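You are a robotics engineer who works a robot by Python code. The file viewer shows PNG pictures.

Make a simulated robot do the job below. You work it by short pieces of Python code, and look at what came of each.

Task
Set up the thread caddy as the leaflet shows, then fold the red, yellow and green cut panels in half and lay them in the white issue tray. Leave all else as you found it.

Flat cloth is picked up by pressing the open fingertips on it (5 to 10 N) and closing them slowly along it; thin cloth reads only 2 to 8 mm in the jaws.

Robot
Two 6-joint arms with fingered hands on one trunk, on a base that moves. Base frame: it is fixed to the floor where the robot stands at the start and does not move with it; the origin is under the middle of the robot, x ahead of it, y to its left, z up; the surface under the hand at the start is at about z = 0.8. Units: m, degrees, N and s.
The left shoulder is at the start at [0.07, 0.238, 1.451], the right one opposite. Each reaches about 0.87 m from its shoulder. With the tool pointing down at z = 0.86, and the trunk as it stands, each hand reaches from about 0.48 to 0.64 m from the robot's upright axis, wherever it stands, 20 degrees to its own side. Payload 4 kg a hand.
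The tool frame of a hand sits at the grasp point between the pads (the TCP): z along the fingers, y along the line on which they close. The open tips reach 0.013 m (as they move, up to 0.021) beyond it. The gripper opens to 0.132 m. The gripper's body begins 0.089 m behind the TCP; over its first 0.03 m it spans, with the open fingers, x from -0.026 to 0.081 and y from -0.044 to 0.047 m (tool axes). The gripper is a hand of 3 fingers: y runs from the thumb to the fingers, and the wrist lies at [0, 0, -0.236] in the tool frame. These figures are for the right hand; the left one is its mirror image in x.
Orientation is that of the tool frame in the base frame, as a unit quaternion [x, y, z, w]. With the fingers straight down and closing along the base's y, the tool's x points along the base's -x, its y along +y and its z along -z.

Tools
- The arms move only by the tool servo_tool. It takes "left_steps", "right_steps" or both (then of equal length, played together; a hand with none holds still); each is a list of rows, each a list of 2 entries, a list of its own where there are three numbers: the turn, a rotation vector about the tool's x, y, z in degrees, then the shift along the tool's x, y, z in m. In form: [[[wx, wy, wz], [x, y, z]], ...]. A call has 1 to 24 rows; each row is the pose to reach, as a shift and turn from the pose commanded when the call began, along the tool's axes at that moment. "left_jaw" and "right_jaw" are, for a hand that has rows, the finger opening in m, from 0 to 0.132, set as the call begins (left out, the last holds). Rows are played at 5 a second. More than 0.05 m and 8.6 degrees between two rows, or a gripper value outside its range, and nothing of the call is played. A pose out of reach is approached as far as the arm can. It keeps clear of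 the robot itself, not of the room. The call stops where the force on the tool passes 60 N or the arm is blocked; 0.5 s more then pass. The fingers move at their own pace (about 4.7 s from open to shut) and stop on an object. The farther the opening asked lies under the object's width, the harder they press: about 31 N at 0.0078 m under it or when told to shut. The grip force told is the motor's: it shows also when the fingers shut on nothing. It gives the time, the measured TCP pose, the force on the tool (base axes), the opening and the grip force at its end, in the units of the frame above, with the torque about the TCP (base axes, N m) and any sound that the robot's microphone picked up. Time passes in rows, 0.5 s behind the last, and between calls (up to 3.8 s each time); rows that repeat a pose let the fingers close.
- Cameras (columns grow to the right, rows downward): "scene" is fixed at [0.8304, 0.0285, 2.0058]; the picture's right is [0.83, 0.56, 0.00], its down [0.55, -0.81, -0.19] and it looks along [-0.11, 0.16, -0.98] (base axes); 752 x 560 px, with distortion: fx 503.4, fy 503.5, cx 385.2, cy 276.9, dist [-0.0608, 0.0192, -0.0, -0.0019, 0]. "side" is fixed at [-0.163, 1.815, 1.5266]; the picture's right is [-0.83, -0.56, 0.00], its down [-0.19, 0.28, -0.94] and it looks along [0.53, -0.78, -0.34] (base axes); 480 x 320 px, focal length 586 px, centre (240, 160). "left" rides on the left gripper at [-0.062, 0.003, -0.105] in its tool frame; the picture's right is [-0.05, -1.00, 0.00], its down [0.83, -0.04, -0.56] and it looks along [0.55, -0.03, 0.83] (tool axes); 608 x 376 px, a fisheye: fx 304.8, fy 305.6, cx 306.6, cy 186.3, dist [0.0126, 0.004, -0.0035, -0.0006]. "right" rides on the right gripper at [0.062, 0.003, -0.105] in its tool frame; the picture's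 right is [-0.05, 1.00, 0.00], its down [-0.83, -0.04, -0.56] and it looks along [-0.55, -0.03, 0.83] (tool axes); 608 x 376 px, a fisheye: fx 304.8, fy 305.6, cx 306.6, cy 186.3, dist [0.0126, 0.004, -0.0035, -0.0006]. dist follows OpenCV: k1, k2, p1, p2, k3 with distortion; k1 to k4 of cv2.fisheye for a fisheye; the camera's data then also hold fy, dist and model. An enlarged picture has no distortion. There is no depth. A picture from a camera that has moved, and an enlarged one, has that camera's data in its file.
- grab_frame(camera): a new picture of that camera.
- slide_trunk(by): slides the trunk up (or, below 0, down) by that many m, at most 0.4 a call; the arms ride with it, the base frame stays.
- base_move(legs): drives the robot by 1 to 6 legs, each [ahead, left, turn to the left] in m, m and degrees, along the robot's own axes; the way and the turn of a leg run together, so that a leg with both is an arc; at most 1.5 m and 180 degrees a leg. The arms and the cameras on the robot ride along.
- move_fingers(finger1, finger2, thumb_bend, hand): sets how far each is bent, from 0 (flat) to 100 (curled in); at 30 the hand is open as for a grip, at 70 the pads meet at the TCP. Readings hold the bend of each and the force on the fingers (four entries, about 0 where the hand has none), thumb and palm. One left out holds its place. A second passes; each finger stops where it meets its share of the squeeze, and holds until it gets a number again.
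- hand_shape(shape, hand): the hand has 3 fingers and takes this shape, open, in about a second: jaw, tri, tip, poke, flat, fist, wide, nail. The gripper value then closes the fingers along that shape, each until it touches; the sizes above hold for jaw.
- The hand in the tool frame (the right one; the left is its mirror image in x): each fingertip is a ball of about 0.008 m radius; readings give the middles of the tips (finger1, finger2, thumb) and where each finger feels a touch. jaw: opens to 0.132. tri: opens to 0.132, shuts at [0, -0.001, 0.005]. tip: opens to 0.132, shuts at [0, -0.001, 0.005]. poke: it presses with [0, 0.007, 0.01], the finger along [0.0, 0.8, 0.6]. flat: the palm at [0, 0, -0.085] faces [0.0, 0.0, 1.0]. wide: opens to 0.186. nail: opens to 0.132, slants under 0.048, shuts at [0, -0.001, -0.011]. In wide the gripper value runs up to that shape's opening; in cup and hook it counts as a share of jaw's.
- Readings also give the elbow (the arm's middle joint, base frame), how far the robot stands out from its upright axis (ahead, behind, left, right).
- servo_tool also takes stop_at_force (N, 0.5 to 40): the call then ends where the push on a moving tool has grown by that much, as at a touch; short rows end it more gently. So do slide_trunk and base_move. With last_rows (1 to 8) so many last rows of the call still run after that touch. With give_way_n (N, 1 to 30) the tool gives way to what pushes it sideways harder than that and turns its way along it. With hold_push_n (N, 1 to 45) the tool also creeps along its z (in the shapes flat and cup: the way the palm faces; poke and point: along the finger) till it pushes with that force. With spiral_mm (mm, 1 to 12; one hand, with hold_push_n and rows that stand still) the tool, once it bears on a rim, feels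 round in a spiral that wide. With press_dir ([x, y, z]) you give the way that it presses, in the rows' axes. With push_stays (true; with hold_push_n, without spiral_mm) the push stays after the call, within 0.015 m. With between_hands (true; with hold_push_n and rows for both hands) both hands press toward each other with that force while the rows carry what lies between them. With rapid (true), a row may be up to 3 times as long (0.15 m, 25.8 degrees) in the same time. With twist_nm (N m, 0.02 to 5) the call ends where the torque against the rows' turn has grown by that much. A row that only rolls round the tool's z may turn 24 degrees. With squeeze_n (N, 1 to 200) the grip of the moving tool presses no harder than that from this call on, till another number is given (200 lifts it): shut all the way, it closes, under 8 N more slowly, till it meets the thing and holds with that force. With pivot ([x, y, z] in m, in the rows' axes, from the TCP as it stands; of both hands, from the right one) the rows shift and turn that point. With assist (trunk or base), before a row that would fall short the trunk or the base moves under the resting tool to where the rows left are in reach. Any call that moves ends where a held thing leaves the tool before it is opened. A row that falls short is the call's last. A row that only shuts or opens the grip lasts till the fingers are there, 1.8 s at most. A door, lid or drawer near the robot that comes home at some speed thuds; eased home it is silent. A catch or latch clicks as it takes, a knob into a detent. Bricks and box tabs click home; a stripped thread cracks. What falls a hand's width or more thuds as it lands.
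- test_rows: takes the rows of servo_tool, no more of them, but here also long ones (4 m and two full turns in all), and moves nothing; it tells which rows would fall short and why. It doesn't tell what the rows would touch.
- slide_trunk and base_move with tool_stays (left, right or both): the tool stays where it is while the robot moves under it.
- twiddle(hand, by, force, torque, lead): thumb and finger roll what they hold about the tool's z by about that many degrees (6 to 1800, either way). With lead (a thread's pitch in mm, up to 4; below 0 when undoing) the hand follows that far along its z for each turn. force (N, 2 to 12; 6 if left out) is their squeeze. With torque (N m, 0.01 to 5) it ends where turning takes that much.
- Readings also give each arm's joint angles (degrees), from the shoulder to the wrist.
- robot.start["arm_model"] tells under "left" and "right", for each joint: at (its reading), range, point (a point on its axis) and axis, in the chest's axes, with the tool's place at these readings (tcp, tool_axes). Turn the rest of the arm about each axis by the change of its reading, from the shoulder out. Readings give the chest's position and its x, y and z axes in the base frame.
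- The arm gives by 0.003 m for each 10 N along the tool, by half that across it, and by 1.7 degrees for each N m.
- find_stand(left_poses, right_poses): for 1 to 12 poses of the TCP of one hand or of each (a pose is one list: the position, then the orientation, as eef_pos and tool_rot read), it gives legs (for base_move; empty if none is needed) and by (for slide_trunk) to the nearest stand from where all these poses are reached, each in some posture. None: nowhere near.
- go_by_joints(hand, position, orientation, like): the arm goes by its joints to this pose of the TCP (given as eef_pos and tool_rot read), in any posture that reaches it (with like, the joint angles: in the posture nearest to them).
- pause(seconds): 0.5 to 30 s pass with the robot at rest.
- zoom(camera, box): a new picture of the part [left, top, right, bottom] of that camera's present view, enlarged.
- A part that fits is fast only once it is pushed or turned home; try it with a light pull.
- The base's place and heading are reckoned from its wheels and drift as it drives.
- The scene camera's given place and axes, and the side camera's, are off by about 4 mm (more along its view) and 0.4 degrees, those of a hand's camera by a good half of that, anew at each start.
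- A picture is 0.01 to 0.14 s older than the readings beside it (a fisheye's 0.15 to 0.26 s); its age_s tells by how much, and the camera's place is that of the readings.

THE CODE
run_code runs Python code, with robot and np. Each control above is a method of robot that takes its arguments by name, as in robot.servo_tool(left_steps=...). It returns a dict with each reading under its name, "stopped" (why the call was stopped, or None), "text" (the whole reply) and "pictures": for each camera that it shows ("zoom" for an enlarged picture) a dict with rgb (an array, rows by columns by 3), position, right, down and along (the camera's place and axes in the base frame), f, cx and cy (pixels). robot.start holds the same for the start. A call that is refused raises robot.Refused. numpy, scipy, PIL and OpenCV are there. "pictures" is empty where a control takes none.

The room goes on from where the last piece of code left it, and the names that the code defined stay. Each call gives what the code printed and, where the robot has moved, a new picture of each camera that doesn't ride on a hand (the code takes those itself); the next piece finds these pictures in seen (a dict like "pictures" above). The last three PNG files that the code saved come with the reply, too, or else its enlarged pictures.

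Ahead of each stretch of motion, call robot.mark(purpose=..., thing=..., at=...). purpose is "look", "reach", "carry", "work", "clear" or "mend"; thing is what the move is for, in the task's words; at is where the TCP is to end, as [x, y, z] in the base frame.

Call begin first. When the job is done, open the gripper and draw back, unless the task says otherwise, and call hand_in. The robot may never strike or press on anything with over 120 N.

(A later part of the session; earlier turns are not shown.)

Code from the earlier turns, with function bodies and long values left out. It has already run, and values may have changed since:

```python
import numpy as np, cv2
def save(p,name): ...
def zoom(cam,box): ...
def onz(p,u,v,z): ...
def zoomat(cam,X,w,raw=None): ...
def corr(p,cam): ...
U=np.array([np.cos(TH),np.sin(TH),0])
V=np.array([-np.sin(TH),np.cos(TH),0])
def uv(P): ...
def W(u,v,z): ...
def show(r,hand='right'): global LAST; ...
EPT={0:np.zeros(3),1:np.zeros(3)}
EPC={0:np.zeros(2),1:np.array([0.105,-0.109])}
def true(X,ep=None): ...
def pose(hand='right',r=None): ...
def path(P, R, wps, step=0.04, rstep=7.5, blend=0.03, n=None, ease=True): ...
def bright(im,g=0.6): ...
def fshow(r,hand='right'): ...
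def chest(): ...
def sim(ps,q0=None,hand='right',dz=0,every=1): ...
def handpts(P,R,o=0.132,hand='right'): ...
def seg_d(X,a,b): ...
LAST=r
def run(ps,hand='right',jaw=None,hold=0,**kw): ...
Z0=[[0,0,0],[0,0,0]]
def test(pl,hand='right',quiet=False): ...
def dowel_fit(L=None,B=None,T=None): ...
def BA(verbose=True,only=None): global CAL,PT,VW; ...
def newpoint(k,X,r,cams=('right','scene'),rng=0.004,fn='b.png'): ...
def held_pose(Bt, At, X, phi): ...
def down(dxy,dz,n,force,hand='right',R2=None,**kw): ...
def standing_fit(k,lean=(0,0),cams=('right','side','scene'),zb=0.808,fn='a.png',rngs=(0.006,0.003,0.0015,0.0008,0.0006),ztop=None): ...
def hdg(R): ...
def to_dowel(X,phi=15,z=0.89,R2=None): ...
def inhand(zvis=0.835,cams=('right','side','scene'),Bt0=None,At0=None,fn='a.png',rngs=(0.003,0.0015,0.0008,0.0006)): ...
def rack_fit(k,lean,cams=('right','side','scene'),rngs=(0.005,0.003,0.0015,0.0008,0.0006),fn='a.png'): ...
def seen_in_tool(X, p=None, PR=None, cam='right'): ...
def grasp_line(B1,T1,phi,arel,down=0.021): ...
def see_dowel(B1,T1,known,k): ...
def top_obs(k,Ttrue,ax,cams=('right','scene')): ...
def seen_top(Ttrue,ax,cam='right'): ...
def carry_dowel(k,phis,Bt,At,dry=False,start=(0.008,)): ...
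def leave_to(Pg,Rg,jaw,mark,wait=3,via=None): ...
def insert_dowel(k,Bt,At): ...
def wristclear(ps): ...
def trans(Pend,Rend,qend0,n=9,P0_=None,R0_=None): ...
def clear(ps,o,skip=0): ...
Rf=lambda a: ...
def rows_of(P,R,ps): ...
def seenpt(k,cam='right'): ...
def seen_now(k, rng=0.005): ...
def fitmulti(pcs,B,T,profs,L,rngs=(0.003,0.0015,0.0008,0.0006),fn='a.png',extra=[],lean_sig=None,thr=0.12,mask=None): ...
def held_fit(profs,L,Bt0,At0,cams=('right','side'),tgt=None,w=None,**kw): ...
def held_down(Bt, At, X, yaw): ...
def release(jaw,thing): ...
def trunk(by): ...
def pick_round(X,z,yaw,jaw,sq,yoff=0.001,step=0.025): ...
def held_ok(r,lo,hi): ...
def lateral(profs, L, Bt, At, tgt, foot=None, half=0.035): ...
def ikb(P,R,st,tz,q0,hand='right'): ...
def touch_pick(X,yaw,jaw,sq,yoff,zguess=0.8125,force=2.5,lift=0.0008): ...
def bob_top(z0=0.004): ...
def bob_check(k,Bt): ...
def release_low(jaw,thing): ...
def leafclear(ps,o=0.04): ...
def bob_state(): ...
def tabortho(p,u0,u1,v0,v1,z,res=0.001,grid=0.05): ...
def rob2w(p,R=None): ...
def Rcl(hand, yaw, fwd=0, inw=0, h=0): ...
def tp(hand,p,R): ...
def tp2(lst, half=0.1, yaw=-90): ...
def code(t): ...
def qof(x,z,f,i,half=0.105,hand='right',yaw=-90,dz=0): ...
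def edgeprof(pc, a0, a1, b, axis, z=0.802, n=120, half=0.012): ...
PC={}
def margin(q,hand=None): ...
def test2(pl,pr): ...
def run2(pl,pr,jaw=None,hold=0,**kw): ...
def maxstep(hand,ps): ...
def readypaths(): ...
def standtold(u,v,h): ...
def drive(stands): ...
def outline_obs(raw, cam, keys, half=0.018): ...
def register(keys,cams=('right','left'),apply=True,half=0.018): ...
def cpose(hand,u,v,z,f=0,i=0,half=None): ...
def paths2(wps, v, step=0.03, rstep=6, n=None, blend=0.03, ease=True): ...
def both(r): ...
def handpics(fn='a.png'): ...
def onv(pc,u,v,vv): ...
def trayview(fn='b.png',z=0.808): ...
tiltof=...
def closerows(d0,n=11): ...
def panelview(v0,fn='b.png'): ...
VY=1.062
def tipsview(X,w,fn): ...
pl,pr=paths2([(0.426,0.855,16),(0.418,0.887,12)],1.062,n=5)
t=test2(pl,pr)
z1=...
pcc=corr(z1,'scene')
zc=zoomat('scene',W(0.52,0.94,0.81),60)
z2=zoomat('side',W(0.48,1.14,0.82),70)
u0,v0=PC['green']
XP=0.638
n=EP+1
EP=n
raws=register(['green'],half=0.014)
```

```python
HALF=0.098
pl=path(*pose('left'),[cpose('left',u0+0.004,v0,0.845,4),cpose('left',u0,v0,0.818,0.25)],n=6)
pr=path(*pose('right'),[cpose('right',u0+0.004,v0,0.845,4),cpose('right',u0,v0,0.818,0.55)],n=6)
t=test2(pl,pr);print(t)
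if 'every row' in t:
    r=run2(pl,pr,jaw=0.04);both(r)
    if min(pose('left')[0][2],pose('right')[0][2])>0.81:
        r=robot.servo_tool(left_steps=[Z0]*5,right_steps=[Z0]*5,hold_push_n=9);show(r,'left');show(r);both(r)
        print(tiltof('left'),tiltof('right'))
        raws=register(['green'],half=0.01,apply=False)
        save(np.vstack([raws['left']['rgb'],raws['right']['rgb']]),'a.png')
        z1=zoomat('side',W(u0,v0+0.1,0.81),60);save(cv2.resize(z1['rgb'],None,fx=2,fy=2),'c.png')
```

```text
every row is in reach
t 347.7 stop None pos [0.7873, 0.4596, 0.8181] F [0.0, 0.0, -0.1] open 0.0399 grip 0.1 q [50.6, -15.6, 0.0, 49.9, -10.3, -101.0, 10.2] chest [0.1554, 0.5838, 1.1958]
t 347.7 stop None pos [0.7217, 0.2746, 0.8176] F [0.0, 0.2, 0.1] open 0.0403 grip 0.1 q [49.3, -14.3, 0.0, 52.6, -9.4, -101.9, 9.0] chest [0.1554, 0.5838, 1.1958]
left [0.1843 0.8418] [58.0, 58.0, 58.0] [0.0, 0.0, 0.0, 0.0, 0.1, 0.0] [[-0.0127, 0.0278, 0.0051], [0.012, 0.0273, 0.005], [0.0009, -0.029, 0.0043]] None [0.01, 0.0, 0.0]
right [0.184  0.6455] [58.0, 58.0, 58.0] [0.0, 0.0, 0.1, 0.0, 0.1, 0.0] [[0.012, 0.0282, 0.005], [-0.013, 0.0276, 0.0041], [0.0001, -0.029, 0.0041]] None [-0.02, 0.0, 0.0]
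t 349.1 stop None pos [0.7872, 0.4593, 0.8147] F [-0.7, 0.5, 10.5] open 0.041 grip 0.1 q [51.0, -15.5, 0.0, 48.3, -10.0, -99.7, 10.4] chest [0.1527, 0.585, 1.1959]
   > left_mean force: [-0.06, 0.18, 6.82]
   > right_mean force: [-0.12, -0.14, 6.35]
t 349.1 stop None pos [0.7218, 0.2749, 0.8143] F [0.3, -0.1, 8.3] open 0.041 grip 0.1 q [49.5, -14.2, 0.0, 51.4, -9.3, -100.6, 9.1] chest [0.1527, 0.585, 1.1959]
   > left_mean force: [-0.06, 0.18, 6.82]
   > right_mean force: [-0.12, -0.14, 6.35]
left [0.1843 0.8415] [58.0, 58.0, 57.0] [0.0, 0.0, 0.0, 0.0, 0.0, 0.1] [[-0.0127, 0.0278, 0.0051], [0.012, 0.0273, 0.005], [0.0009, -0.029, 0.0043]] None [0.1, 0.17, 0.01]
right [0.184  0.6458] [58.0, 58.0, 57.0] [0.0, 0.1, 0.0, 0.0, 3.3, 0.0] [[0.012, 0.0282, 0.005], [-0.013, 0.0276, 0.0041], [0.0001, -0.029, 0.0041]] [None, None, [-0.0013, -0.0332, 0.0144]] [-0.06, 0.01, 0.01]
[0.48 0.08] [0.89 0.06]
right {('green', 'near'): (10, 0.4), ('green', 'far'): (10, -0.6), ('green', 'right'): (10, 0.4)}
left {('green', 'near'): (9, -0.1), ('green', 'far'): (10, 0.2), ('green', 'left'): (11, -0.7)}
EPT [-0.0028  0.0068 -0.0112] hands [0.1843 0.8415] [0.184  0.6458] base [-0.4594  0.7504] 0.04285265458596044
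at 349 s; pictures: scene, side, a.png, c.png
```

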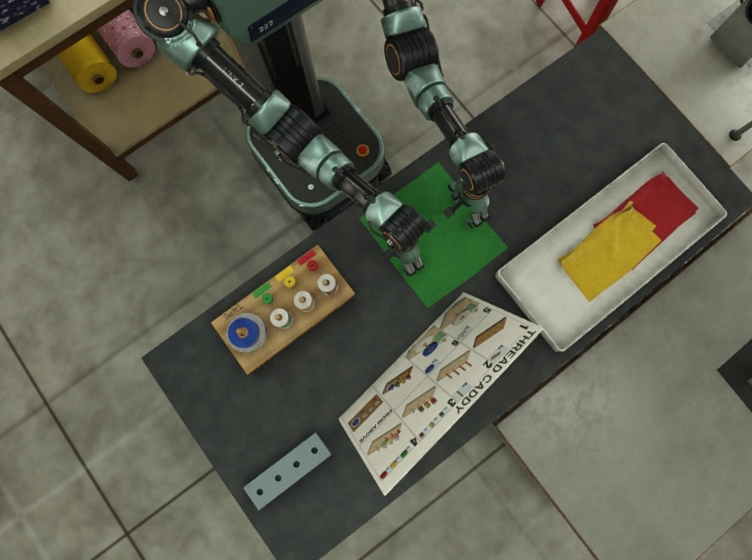

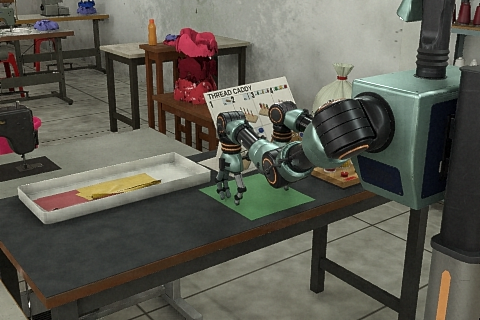

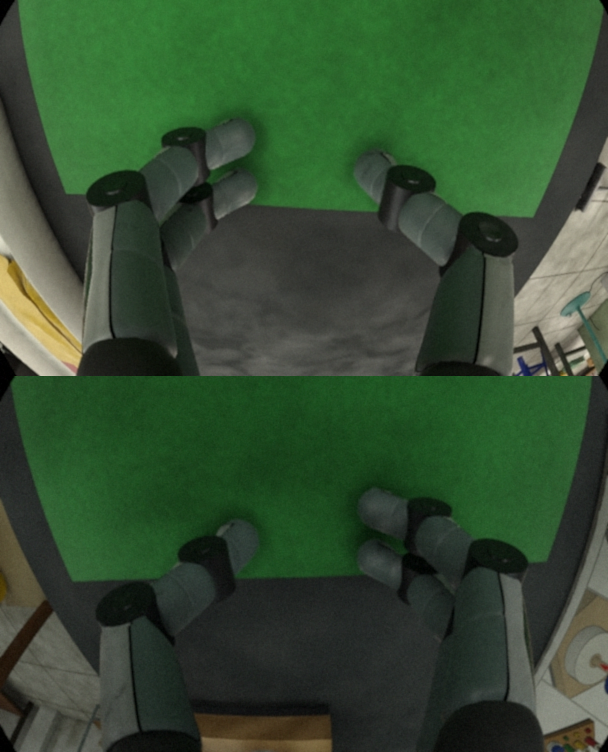

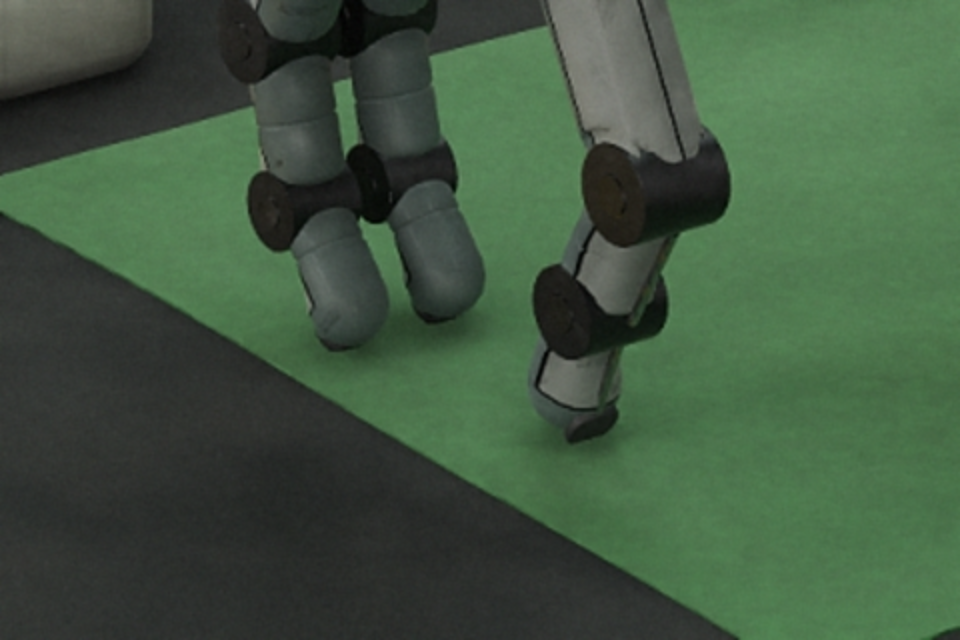

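```python
robot.mark(purpose='work',thing='green panel',at=list(pose()[0]))
r=robot.servo_tool(left_steps=[[[0.45,0,0],[0,0,0]]]*7,right_steps=[[[0.1,0,0],[0,0,0]]]*7,left_jaw=0,right_jaw=0,hold_push_n=8,squeeze_n=200);show(r,'left');show(r);both(r)
panelview(v0)
a=zoom('left',[200,60,420,240]);b=zoom('right',[200,60,420,240]);save(np.vstack([a['rgb'],b['rgb']]),'a.png')
z1=zoomat('side',W(u0,v0+0.03,0.81),110);save(cv2.resize(z1['rgb'],None,fx=2,fy=2),'c.png')
```

```text
t 351.0 stop None pos [0.787, 0.4594, 0.8152] F [1.5, -0.3, 7.1] open 0.0293 grip 0.0 q [51.1, -15.4, 0.0, 48.2, -10.0, -99.7, 10.4] chest [0.1521, 0.5852, 1.1959]
   > left_mean force: [1.04, -0.31, 7.69]
   > right_mean force: [-2.48, 0.59, 9.04]
t 351.0 stop None pos [0.7194, 0.2759, 0.8156] F [-5.7, 1.1, 10.9] open 0.0129 grip 0.1 q [49.7, -14.2, 0.0, 51.2, -9.2, -101.3, 9.1] chest [0.1521, 0.5852, 1.1959]
   > left_mean force: [1.04, -0.31, 7.69]
   > right_mean force: [-2.48, 0.59, 9.04]
left [0.1841 0.8415] [70.0, 58.0, 58.0] [0.0, 0.0, 0.0, 0.0, 0.0, 0.0] [[-0.0121, 0.0089, 0.0048], [0.012, 0.0273, 0.005], [-0.0006, -0.0275, 0.0047]] None [0.06, -0.14, 0.0]
right [0.1814 0.646 ] [71.0, 58.0, 66.0] [0.1, 0.0, 0.1, 0.1, 11.0, 0.0] [[0.0118, 0.0044, 0.0058], [-0.012, 0.0264, 0.0064], [-0.0001, -0.0184, 0.0058]] [None, None, [-0.0011, -0.021, 0.0159]] [0.06, 0.35, 0.02]
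near L,R [   nan 0.0364] far L,R [0.323  0.3198] mid L,R [   nan 0.1781]
at 353 s; pictures: scene, side, b.png, a.png, c.png
```

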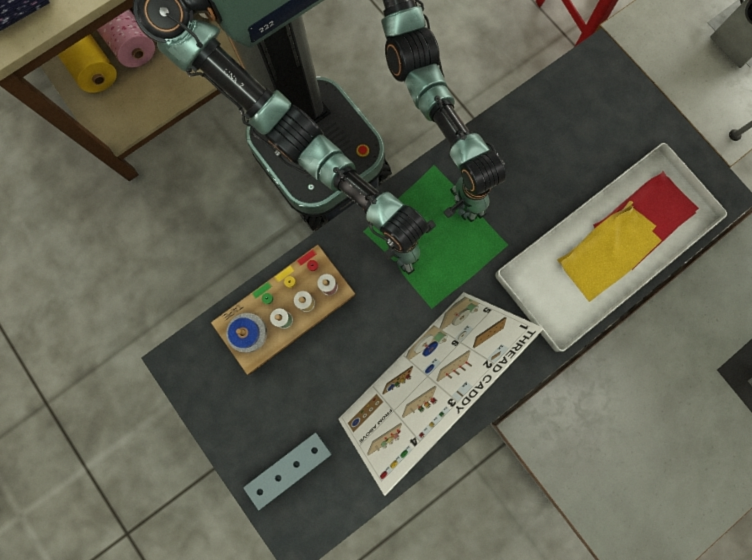

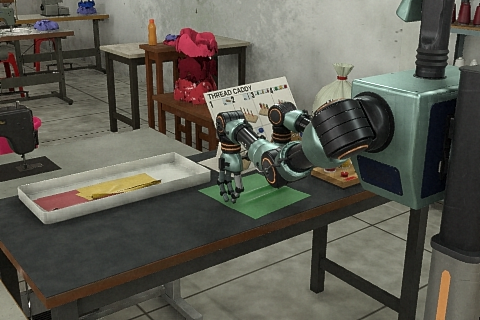

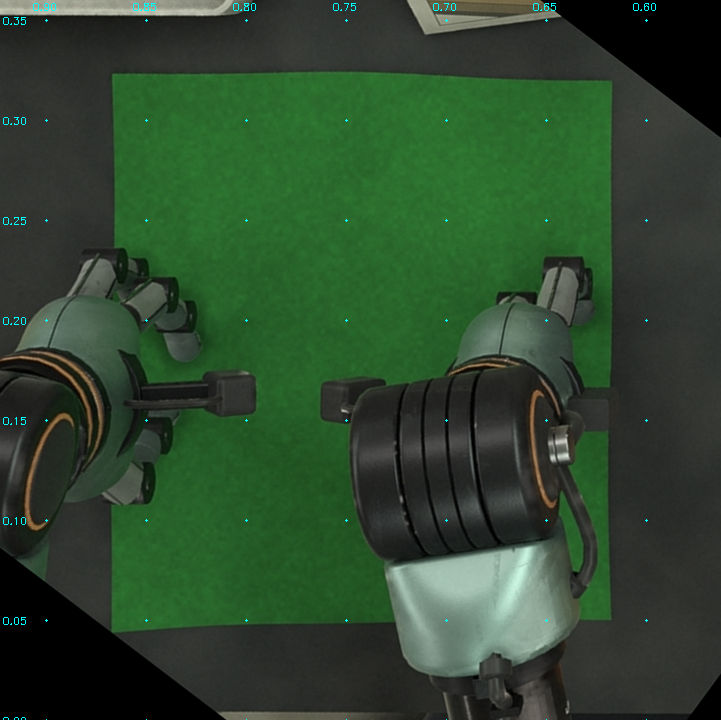

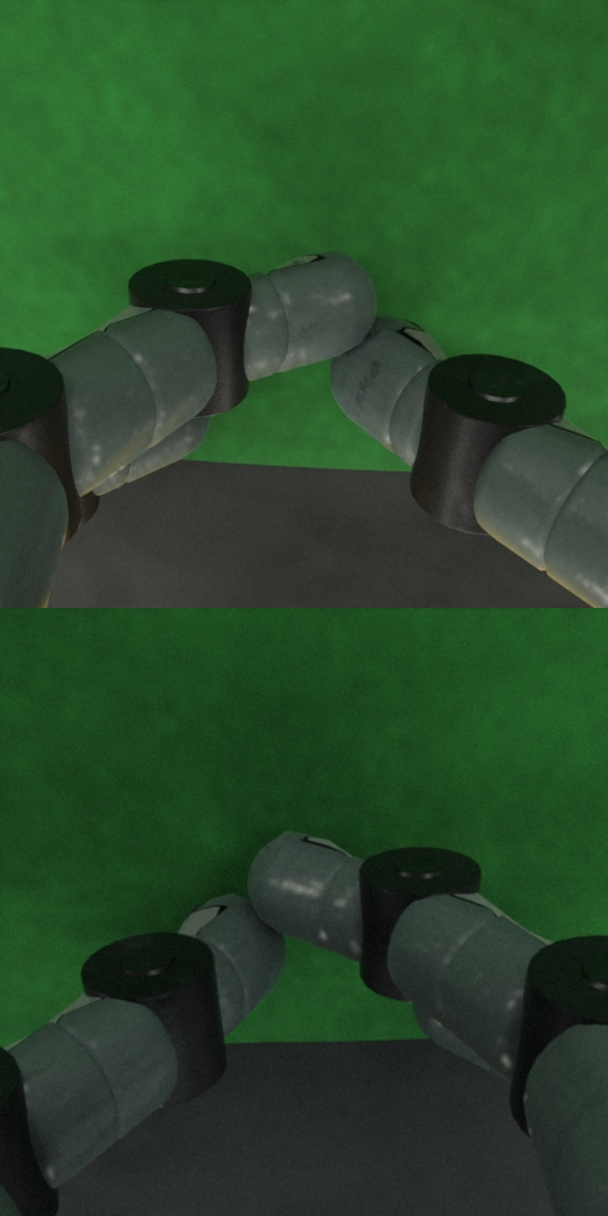

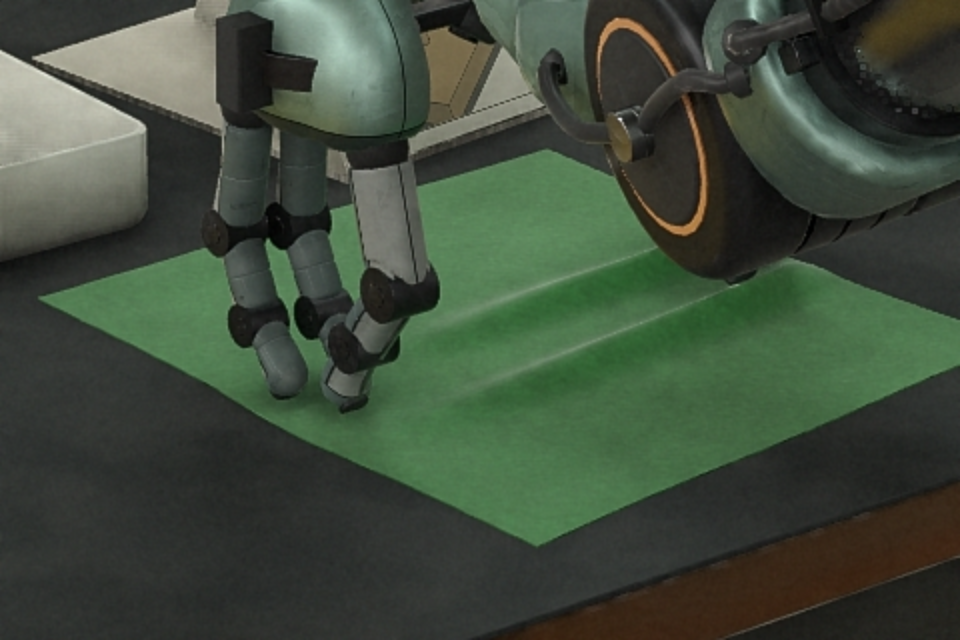

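```python
robot.mark(purpose='mend',thing='green panel',at=list(cpose('right',u0,v0,0.815)[0]))
def hover(f,zs,uL=None,uR=None):
    return [cpose('left',uL or u0,v0,z,f[0]) for z in zs],[cpose('right',uR or u0,v0,z,f[1]) for z in zs]
pl,pr=hover((0.2,0.7),[0.822,0.826,0.826,0.826,0.826,0.826,0.823,0.820])
t=test2(pl,pr);print(t)
if 'every row' in t:
    r=run2(pl,pr,jaw=0.047);both(r)
    panelview(v0);handpics()
    z1=zoomat('side',W(u0,v0+0.03,0.81),110);save(cv2.resize(z1['rgb'],None,fx=2,fy=2),'c.png')
```

```text
every row is in reach
t 355.5 stop None pos [0.7866, 0.4588, 0.8155] F [-0.4, -1.1, 2.5] open 0.0475 grip 0.1 q [51.6, -15.4, 0.0, 47.6, -9.6, -100.5, 9.9] chest [0.1549, 0.584, 1.1958]
t 355.5 stop None pos [0.7236, 0.2729, 0.8151] F [0.9, 0.5, 2.5] open 0.0464 grip 0.1 q [49.7, -14.3, 0.0, 51.5, -10.0, -100.8, 9.0] chest [0.1549, 0.584, 1.1958]
left [0.1839 0.8408] [56.0, 56.0, 55.0] [0.0, 0.0, 0.1, 0.0, 0.0, 0.1] [[-0.0113, 0.0312, 0.0043], [0.0124, 0.0311, 0.0047], [-0.0002, -0.0327, 0.0039]] None [0.01, -0.08, -0.04]
right [0.1864 0.6445] [56.0, 56.0, 56.0] [0.1, 0.0, 0.0, 0.0, 0.0, 0.1] [[0.0118, 0.0315, 0.0049], [-0.0125, 0.0318, 0.0051], [0.0005, -0.0325, 0.0049]] None [0.0, 0.06, -0.02]
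near L,R [   nan 0.0357] far L,R [0.3202 0.3266] mid L,R [   nan 0.1812]
at 356 s; pictures: scene, side, b.png, a.png, c.png
```

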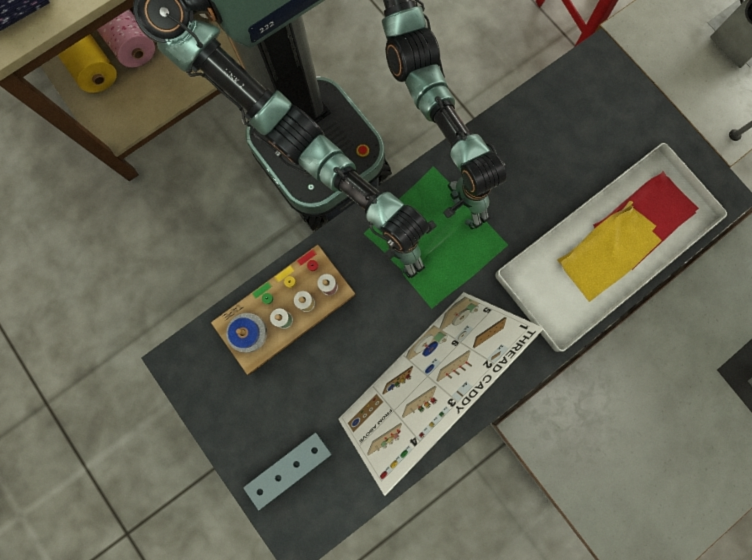

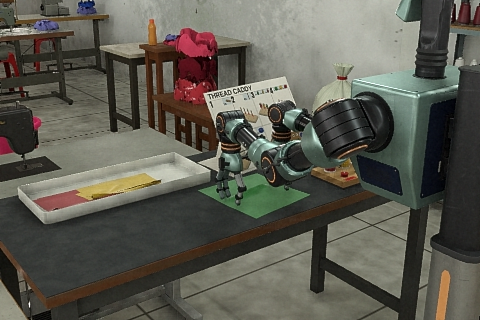

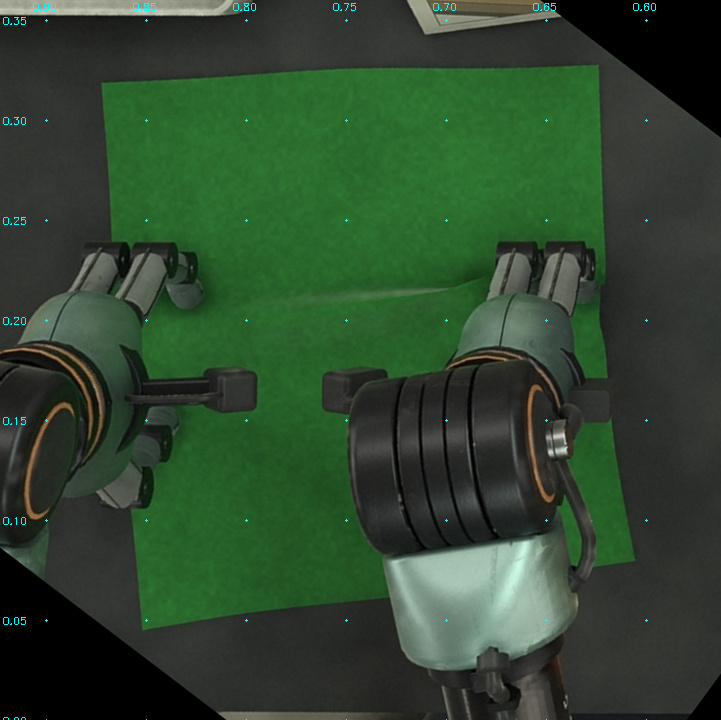

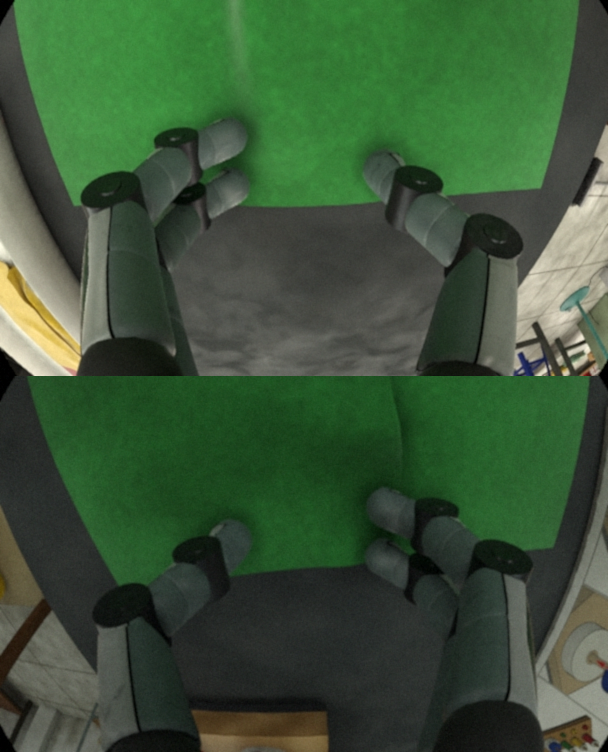

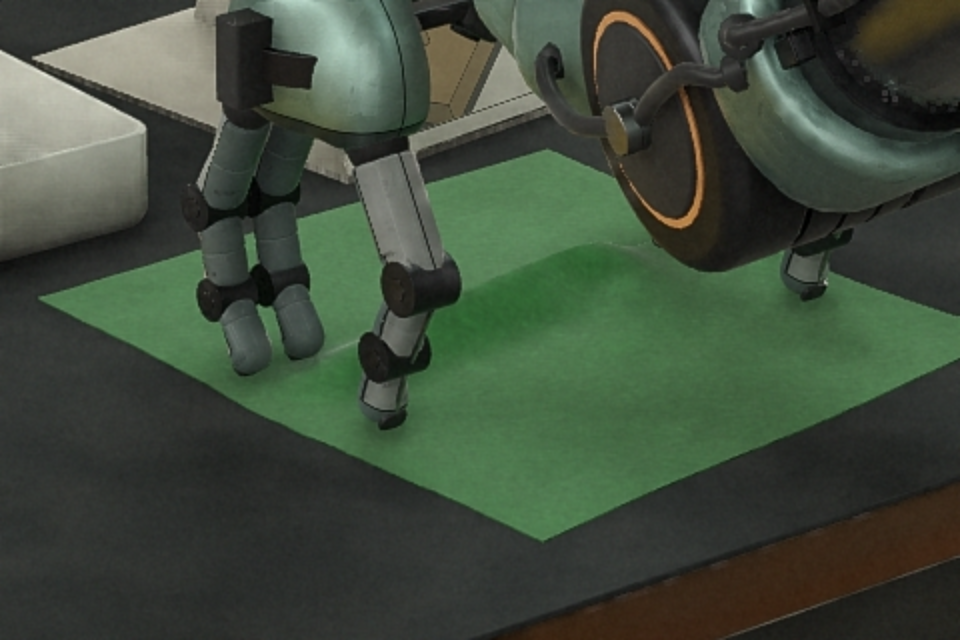

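```python
a=zoom('right',[180,0,560,240]);save(cv2.resize(a['rgb'],None,fx=1.5,fy=1.5),'a.png')
zc=zoomat('scene',W(0.21,0.65,0.81),70);save(bright(zc['rgb']) if 'bright' in globals() else zc['rgb'],'b.png')
zs=zoomat('side',W(0.2,0.7,0.81),50);save(cv2.resize(zs['rgb'],None,fx=2,fy=2),'c.png')
```

```text
at 356 s; pictures: a.png, b.png, c.png
```

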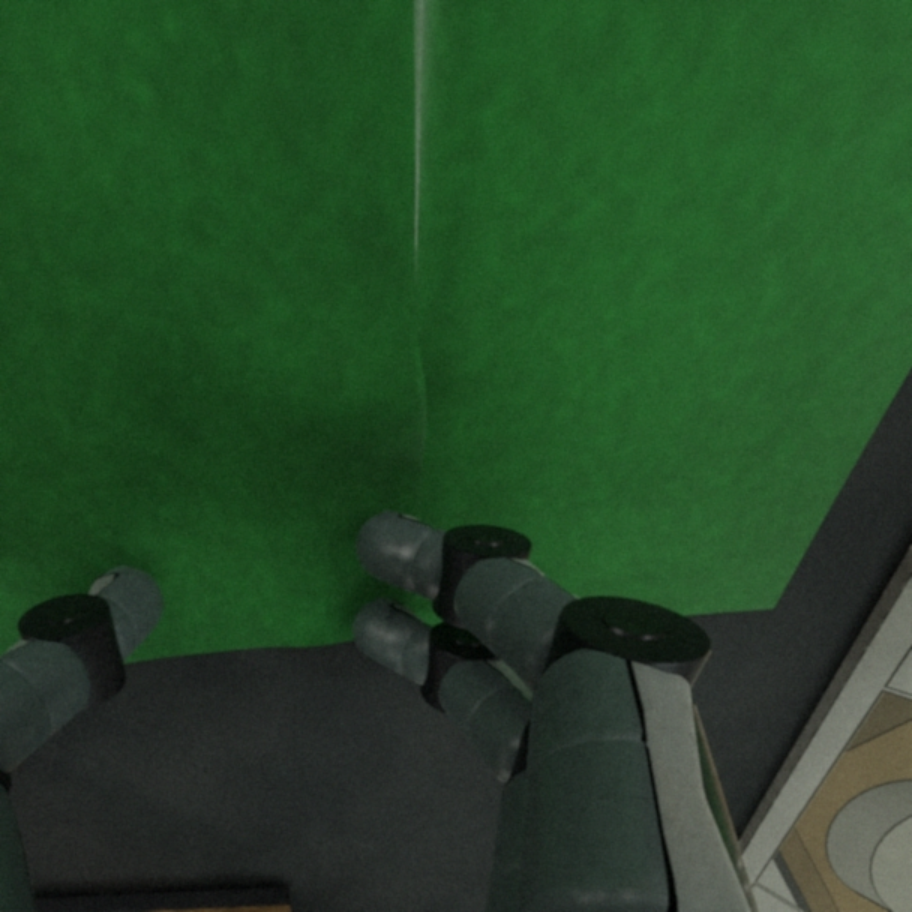

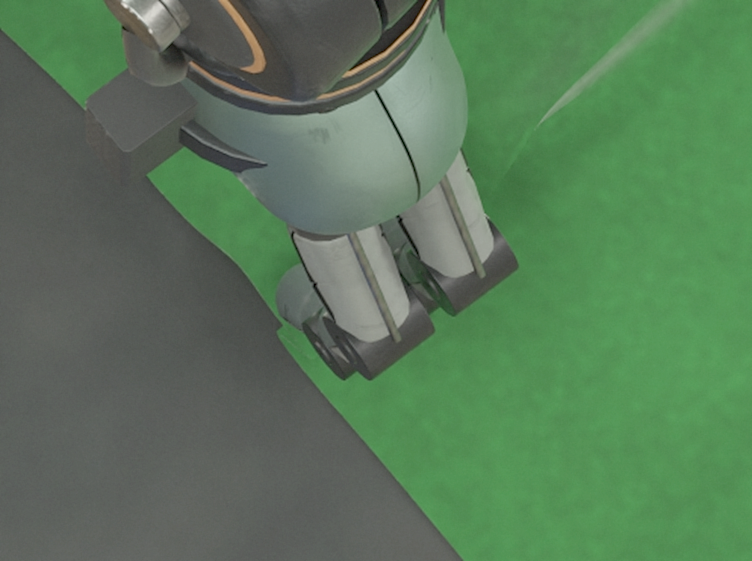

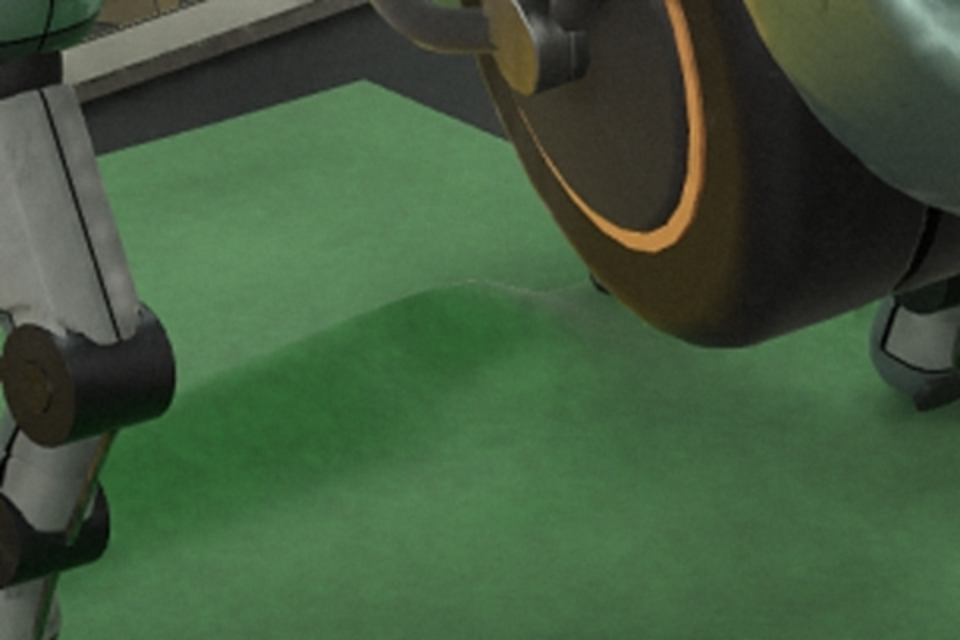

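```python
P,R=pose('right');_,Rn=cpose('right',u0,v0,0.8,4.0)
tt=np.array([0,-0.035,0.0143]);Pt=P+R@tt-Rn@tt
robot.mark(purpose='mend',thing='green panel',at=list(Pt-0.018*U))
ps=[(Pt+(-0.018*U+0.003*V)*min(1,(i+0.5)/6.5),Rn) for i in range(9)]
t=test(ps);print(t);sim(ps,every=8)
if 'every row' in t:
    r=run(ps,jaw=0.084,hold_push_n=4);both(r)
    panelview(v0);handpics()
    z1=zoomat('side',W(u0,v0,0.81),110);save(cv2.resize(z1['rgb'],None,fx=2,fy=2),'c.png')
```

```text
every row is in reach
0 [0.722 0.274 0.817] [  46.  -15.   57.  -11. -100.    8.] m 8 
8 [0.707 0.282 0.817] [  43.  -16.   63.  -13. -103.    7.] m 7 
t 357.7 stop None pos [0.7064, 0.2812, 0.8166] F [2.0, -1.1, 2.9] open 0.0851 grip 0.0 q [42.2, -16.1, 0.0, 64.5, -13.0, -103.5, 7.1] chest [0.1549, 0.5839, 1.1957]
   > left_mean force: [-0.64, -0.86, 3.02]
   > right_mean force: [2.64, -2.28, 5.44]
left [0.1839 0.8408] [56.0, 56.0, 55.0] [0.0, 0.0, 0.1, 0.0, 0.1, 0.1] [[-0.0123, 0.0316, 0.0051], [0.0124, 0.0311, 0.0047], [-0.0002, -0.0327, 0.0039]] None [-0.03, -0.05, -0.03]
right [0.1674 0.6466] [44.0, 44.0, 44.0] [0.1, 0.0, 0.0, 0.1, 1.4, 0.0] [[0.0124, 0.0512, 0.0052], [-0.0118, 0.0499, 0.0042], [0.0001, -0.052, 0.0041]] [None, None, [-0.0003, -0.0568, 0.0134]] [0.06, 0.15, 0.01]
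near L,R [   nan 0.0499] far L,R [0.3215 0.3187] mid L,R [   nan 0.1843]
at 358 s; pictures: scene, side, b.png, a.png, c.png
```

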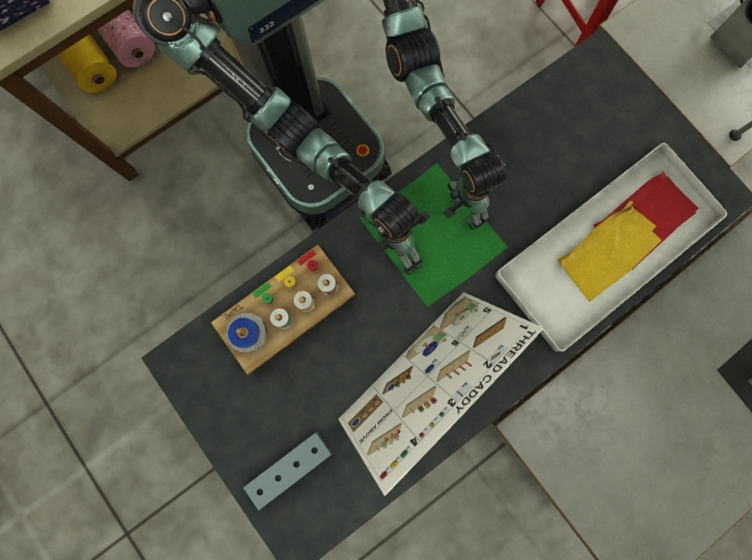

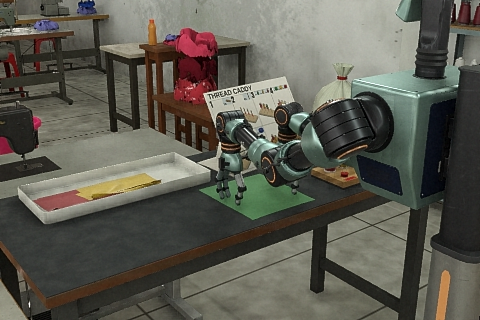

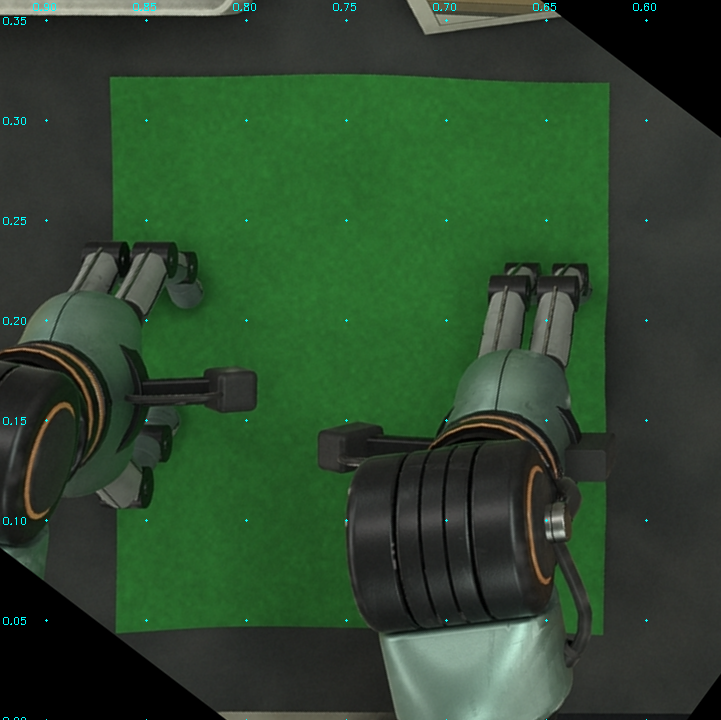

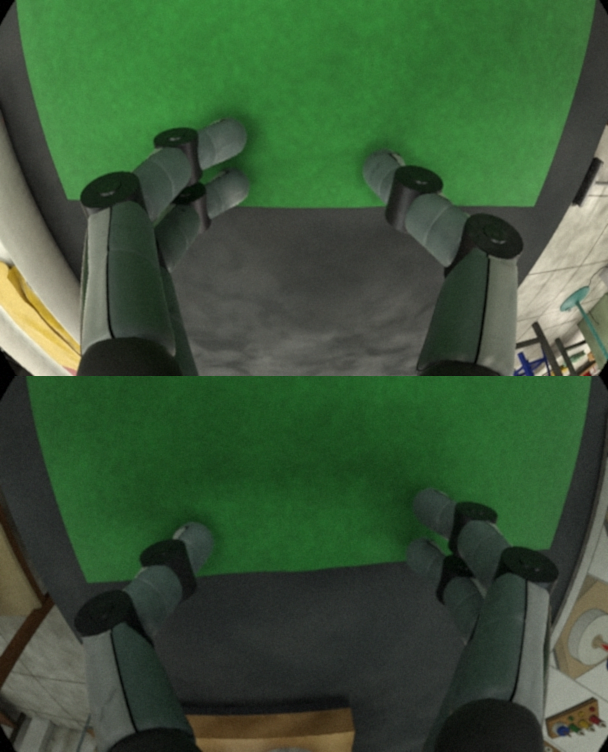

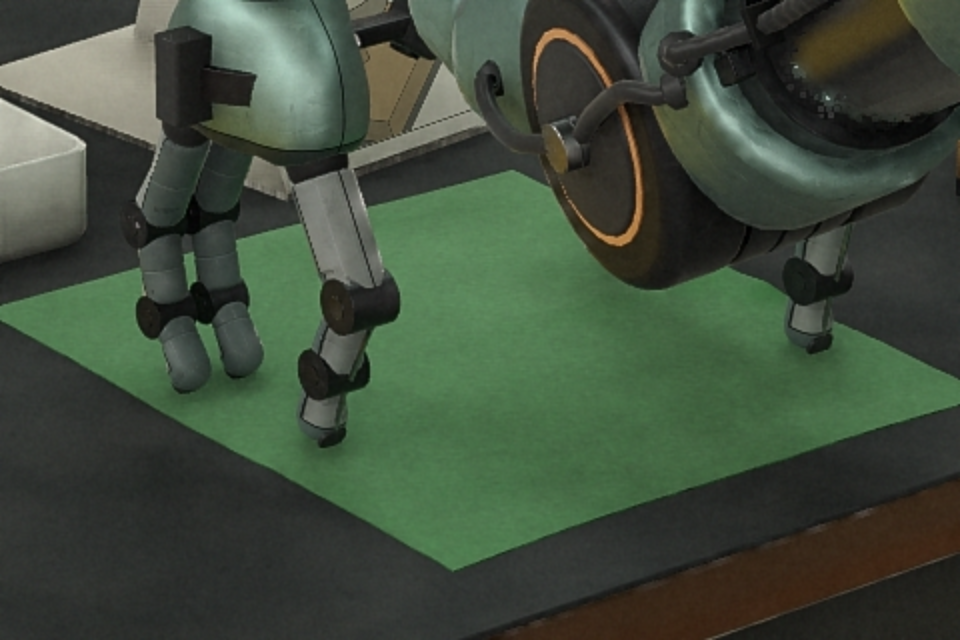

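```python
Pn,Rn=cpose('right',0.1815,v0,0.823,0.6);robot.mark(purpose='reach',thing='green panel',at=list(Pn-[0,0,0.008]))
P,R=pose('right')
r=run([(P+[0,0,0.008],R),(P*0.4+Pn*0.6+[0,0,0.004],Rn),(Pn,Rn)])
r=robot.move_fingers(finger1=56,finger2=56,thumb_bend=56,hand='right');show(r);both(r)
P,R=pose('right');Pl,Rl=pose('left')
r=run2([(Pl,Rl)]*6,[(P-[0,0,0.004],R)]*6,hold_push_n=6);both(r);print(tiltof('left'),tiltof('right'))
panelview(v0);handpics()
```

```text
t 359.0 stop None pos [0.7178, 0.2755, 0.8216] F [0.0, 0.1, 0.1] open 0.0851 grip 0.0 q [48.4, -14.5, 0.0, 54.9, -9.9, -103.2, 9.2] chest [0.1548, 0.5839, 1.1958]
t 359.8 stop None pos [0.718, 0.2757, 0.8214] F [0.2, 0.2, 0.1] open 0.0505 grip 0.0 q [48.3, -14.6, 0.0, 55.0, -9.9, -103.1, 9.2] chest [0.155, 0.5839, 1.1958]
   > left_mean force: [-0.62, -0.85, 2.87]
   > right_mean force: [0.04, 0.16, 0.08]
left [0.1834 0.8407] [56.0, 56.0, 55.0] [0.0, 0.0, 0.1, 0.1, 0.1, 0.0] [[-0.0123, 0.0316, 0.0051], [0.0118, 0.0316, 0.0052], [-0.0002, -0.0327, 0.0039]] None [-0.01, -0.06, -0.04]
right [0.1801 0.6453] [56.0, 56.0, 56.0] [0.0, 0.1, 0.0, 0.0, 0.0, 0.0] [[0.0118, 0.0304, 0.0044], [-0.0124, 0.0324, 0.0046], [0.0002, -0.0324, 0.0051]] None [-0.02, 0.04, -0.01]
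t 361.3 stop None pos [0.7866, 0.4588, 0.8151] F [-0.4, -0.8, 6.6] open 0.0475 grip 0.1 q [51.5, -15.4, 0.0, 47.5, -9.7, -100.1, 9.9] chest [0.1535, 0.5844, 1.196]
   > left_mean force: [-0.55, -0.75, 5.22]
   > right_mean force: [-0.12, 0.16, 4.95]
t 361.3 stop None pos [0.7184, 0.2755, 0.8148] F [-0.1, 0.3, 6.8] open 0.0502 grip 0.0 q [48.6, -14.3, 0.0, 53.1, -9.6, -101.7, 9.4] chest [0.1535, 0.5844, 1.196]
   > left_mean force: [-0.55, -0.75, 5.22]
   > right_mean force: [-0.12, 0.16, 4.95]
left [0.1839 0.8408] [56.0, 56.0, 55.0] [0.0, 0.0, 0.0, 0.0, 0.0, 0.0] [[-0.0123, 0.0309, 0.0053], [0.0117, 0.031, 0.0054], [-0.0002, -0.0327, 0.0039]] None [-0.06, -0.16, -0.03]
right [0.1806 0.6452] [56.0, 56.0, 56.0] [0.1, 0.0, 0.0, 0.0, 0.0, 0.0] [[0.0118, 0.0304, 0.0044], [-0.0124, 0.0324, 0.0046], [0.0001, -0.0329, 0.0039]] None [0.03, 0.24, 0.01]
[-0.16 -0.03] [0.55 0.17]
near L,R [   nan 0.0427] far L,R [0.3216 0.3171] mid L,R [   nan 0.1799]
at 361 s; pictures: scene, side, b.png, a.png
```

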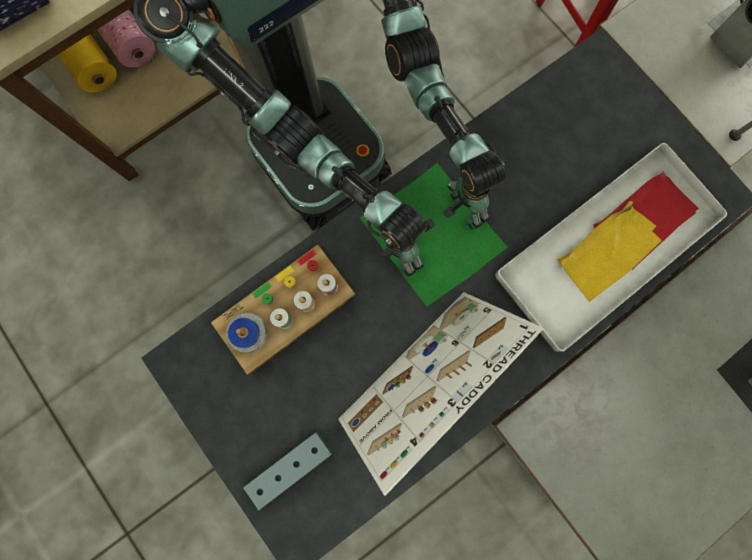

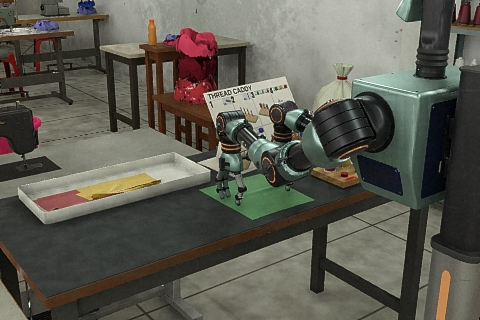

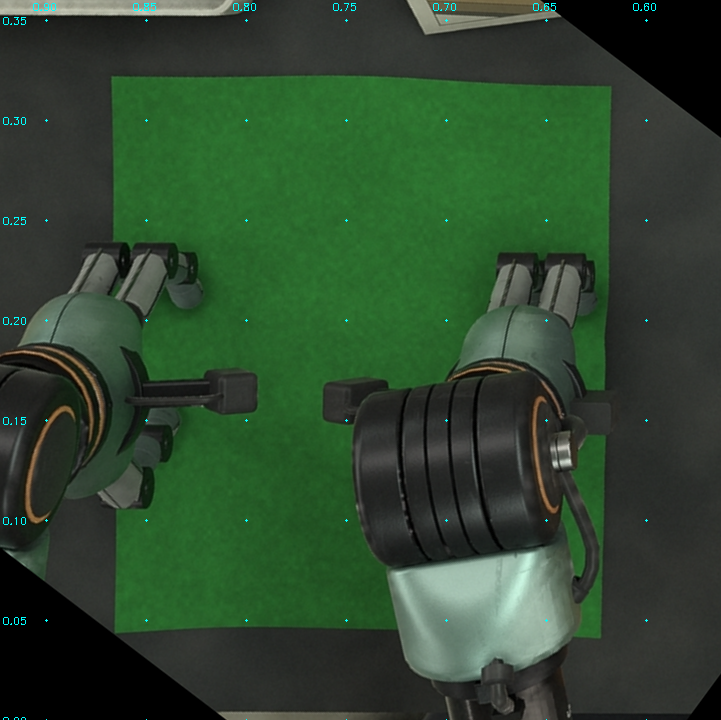

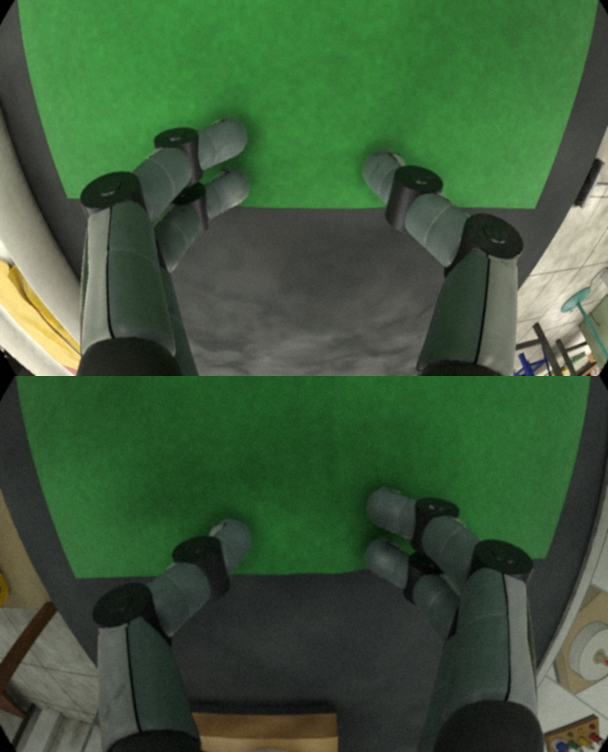

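```python
robot.mark(purpose='work',thing='green panel',at=list(pose()[0]))
r=robot.servo_tool(left_steps=[[[-0.35,0,0],[0,0,0]]]*3,right_steps=[[[0.45,0,0],[0,0,0]]]*3,hold_push_n=6.5);show(r,'left');show(r);both(r)
for h in('left','right'):
    r=robot.move_fingers(finger1=64,finger2=64,hand=h);show(r,h);fshow(r,h)
def corners(v0,fn='b.png'):
    z1=zoomat('scene',W(0.184,v0,0.82),240);pc=corr(z1,'scene');im=tabortho(pc,0.0,0.36,v0-0.18,v0+0.18,0.802,res=0.0005,grid=0)
    f=im.astype(int);m=((f[...,1]-f[...,0]>35)&(f[...,1]-f[...,2]>35)).astype(np.uint8);m=cv2.morphologyEx(m,cv2.MORPH_OPEN,np.ones((3,3),np.uint8))
    ys,xs=np.nonzero(m);uu=0.36-ys*0.0005;vv=v0+0.18-xs*0.0005;out={}
    for nm,su,sv in(('nearL',-1,1),('farL',1,1),('nearR',-1,-1),('farR',1,-1)):
        i=np.argmax(su*uu+sv*vv);out[nm]=(round(float(uu[i]),4),round(float(vv[i]),4))
    print(out);save(tabortho(pc,0.0,0.36,v0-0.18,v0+0.18,0.802,res=0.0005),fn);return out
corners(v0)
a=zoom('left',[170,40,450,240]);b=zoom('right',[170,40,450,240]);save(np.vstack([a['rgb'],b['rgb']]),'a.png')
z1=zoomat('side',W(u0,v0,0.81),110);save(cv2.resize(z1['rgb'],None,fx=2,fy=2),'c.png')
```

```text
t 362.1 stop None pos [0.7863, 0.4589, 0.8152] F [-0.7, -1.1, 5.5] open 0.0467 grip 0.0 q [50.8, -15.5, 0.0, 48.9, -10.0, -100.2, 9.7] chest [0.1537, 0.5845, 1.1959]
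   > left_mean force: [-0.61, -0.93, 6.06]
   > right_mean force: [0.05, 0.35, 6.52]
t 362.1 stop None pos [0.7185, 0.2755, 0.8148] F [0.0, 0.7, 6.6] open 0.0502 grip 0.1 q [48.8, -14.3, 0.0, 52.8, -9.5, -101.7, 9.4] chest [0.1537, 0.5845, 1.1959]
   > left_mean force: [-0.61, -0.93, 6.06]
   > right_mean force: [0.05, 0.35, 6.52]
left [0.1836 0.8408] [56.0, 56.0, 55.0] [0.0, 0.0, 0.0, 0.0, 0.0, 0.0] [[-0.0123, 0.0309, 0.0053], [0.0117, 0.031, 0.0054], [-0.0002, -0.0327, 0.0039]] None [-0.02, -0.17, -0.05]
right [0.1807 0.6453] [56.0, 56.0, 56.0] [0.0, 0.1, 0.0, 0.0, 0.0, 0.0] [[0.0118, 0.0304, 0.0044], [-0.0124, 0.0324, 0.0046], [0.0001, -0.0329, 0.0039]] None [0.02, 0.2, 0.0]
t 363.0 stop None pos [0.7888, 0.4584, 0.816] F [3.9, -2.1, 6.8] open 0.0376 grip 0.0 q [50.9, -15.5, 0.0, 48.9, -10.2, -99.9, 9.7] chest [0.1543, 0.5843, 1.1959]
   > left_mean force: [2.41, -1.79, 6.33]
   > right_mean force: [-0.24, 0.59, 6.73]
[64.0, 59.0, 55.0] [0.1, 0.1, 0.1, 0.0, 0.0, 0.0] [[-0.0117, 0.0169, 0.0069], [0.0117, 0.0261, 0.0054], [-0.0002, -0.0327, 0.0039]] None [-0.06, -0.25, -0.08]
t 363.9 stop None pos [0.7197, 0.2751, 0.8151] F [0.9, -0.2, 7.2] open 0.038 grip 0.0 q [48.8, -14.3, 0.0, 53.0, -9.6, -101.6, 9.3] chest [0.1543, 0.5842, 1.1959]
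   > left_mean force: [3.87, -2.05, 6.98]
   > right_mean force: [0.66, 0.04, 7.04]
[64.0, 62.0, 56.0] [0.0, 0.0, 0.0, 0.0, 0.1, 0.0] [[0.012, 0.018, 0.0047], [-0.0116, 0.0211, 0.0062], [0.0002, -0.0337, 0.0047]] None [0.02, 0.14, 0.02]
{'nearL': (0.0445, 0.8654), 'farL': (0.321, 0.8629), 'nearR': (0.042, 0.6234), 'farR': (0.306, 0.6149)}
at 364 s; pictures: scene, side, b.png, a.png, c.png
```

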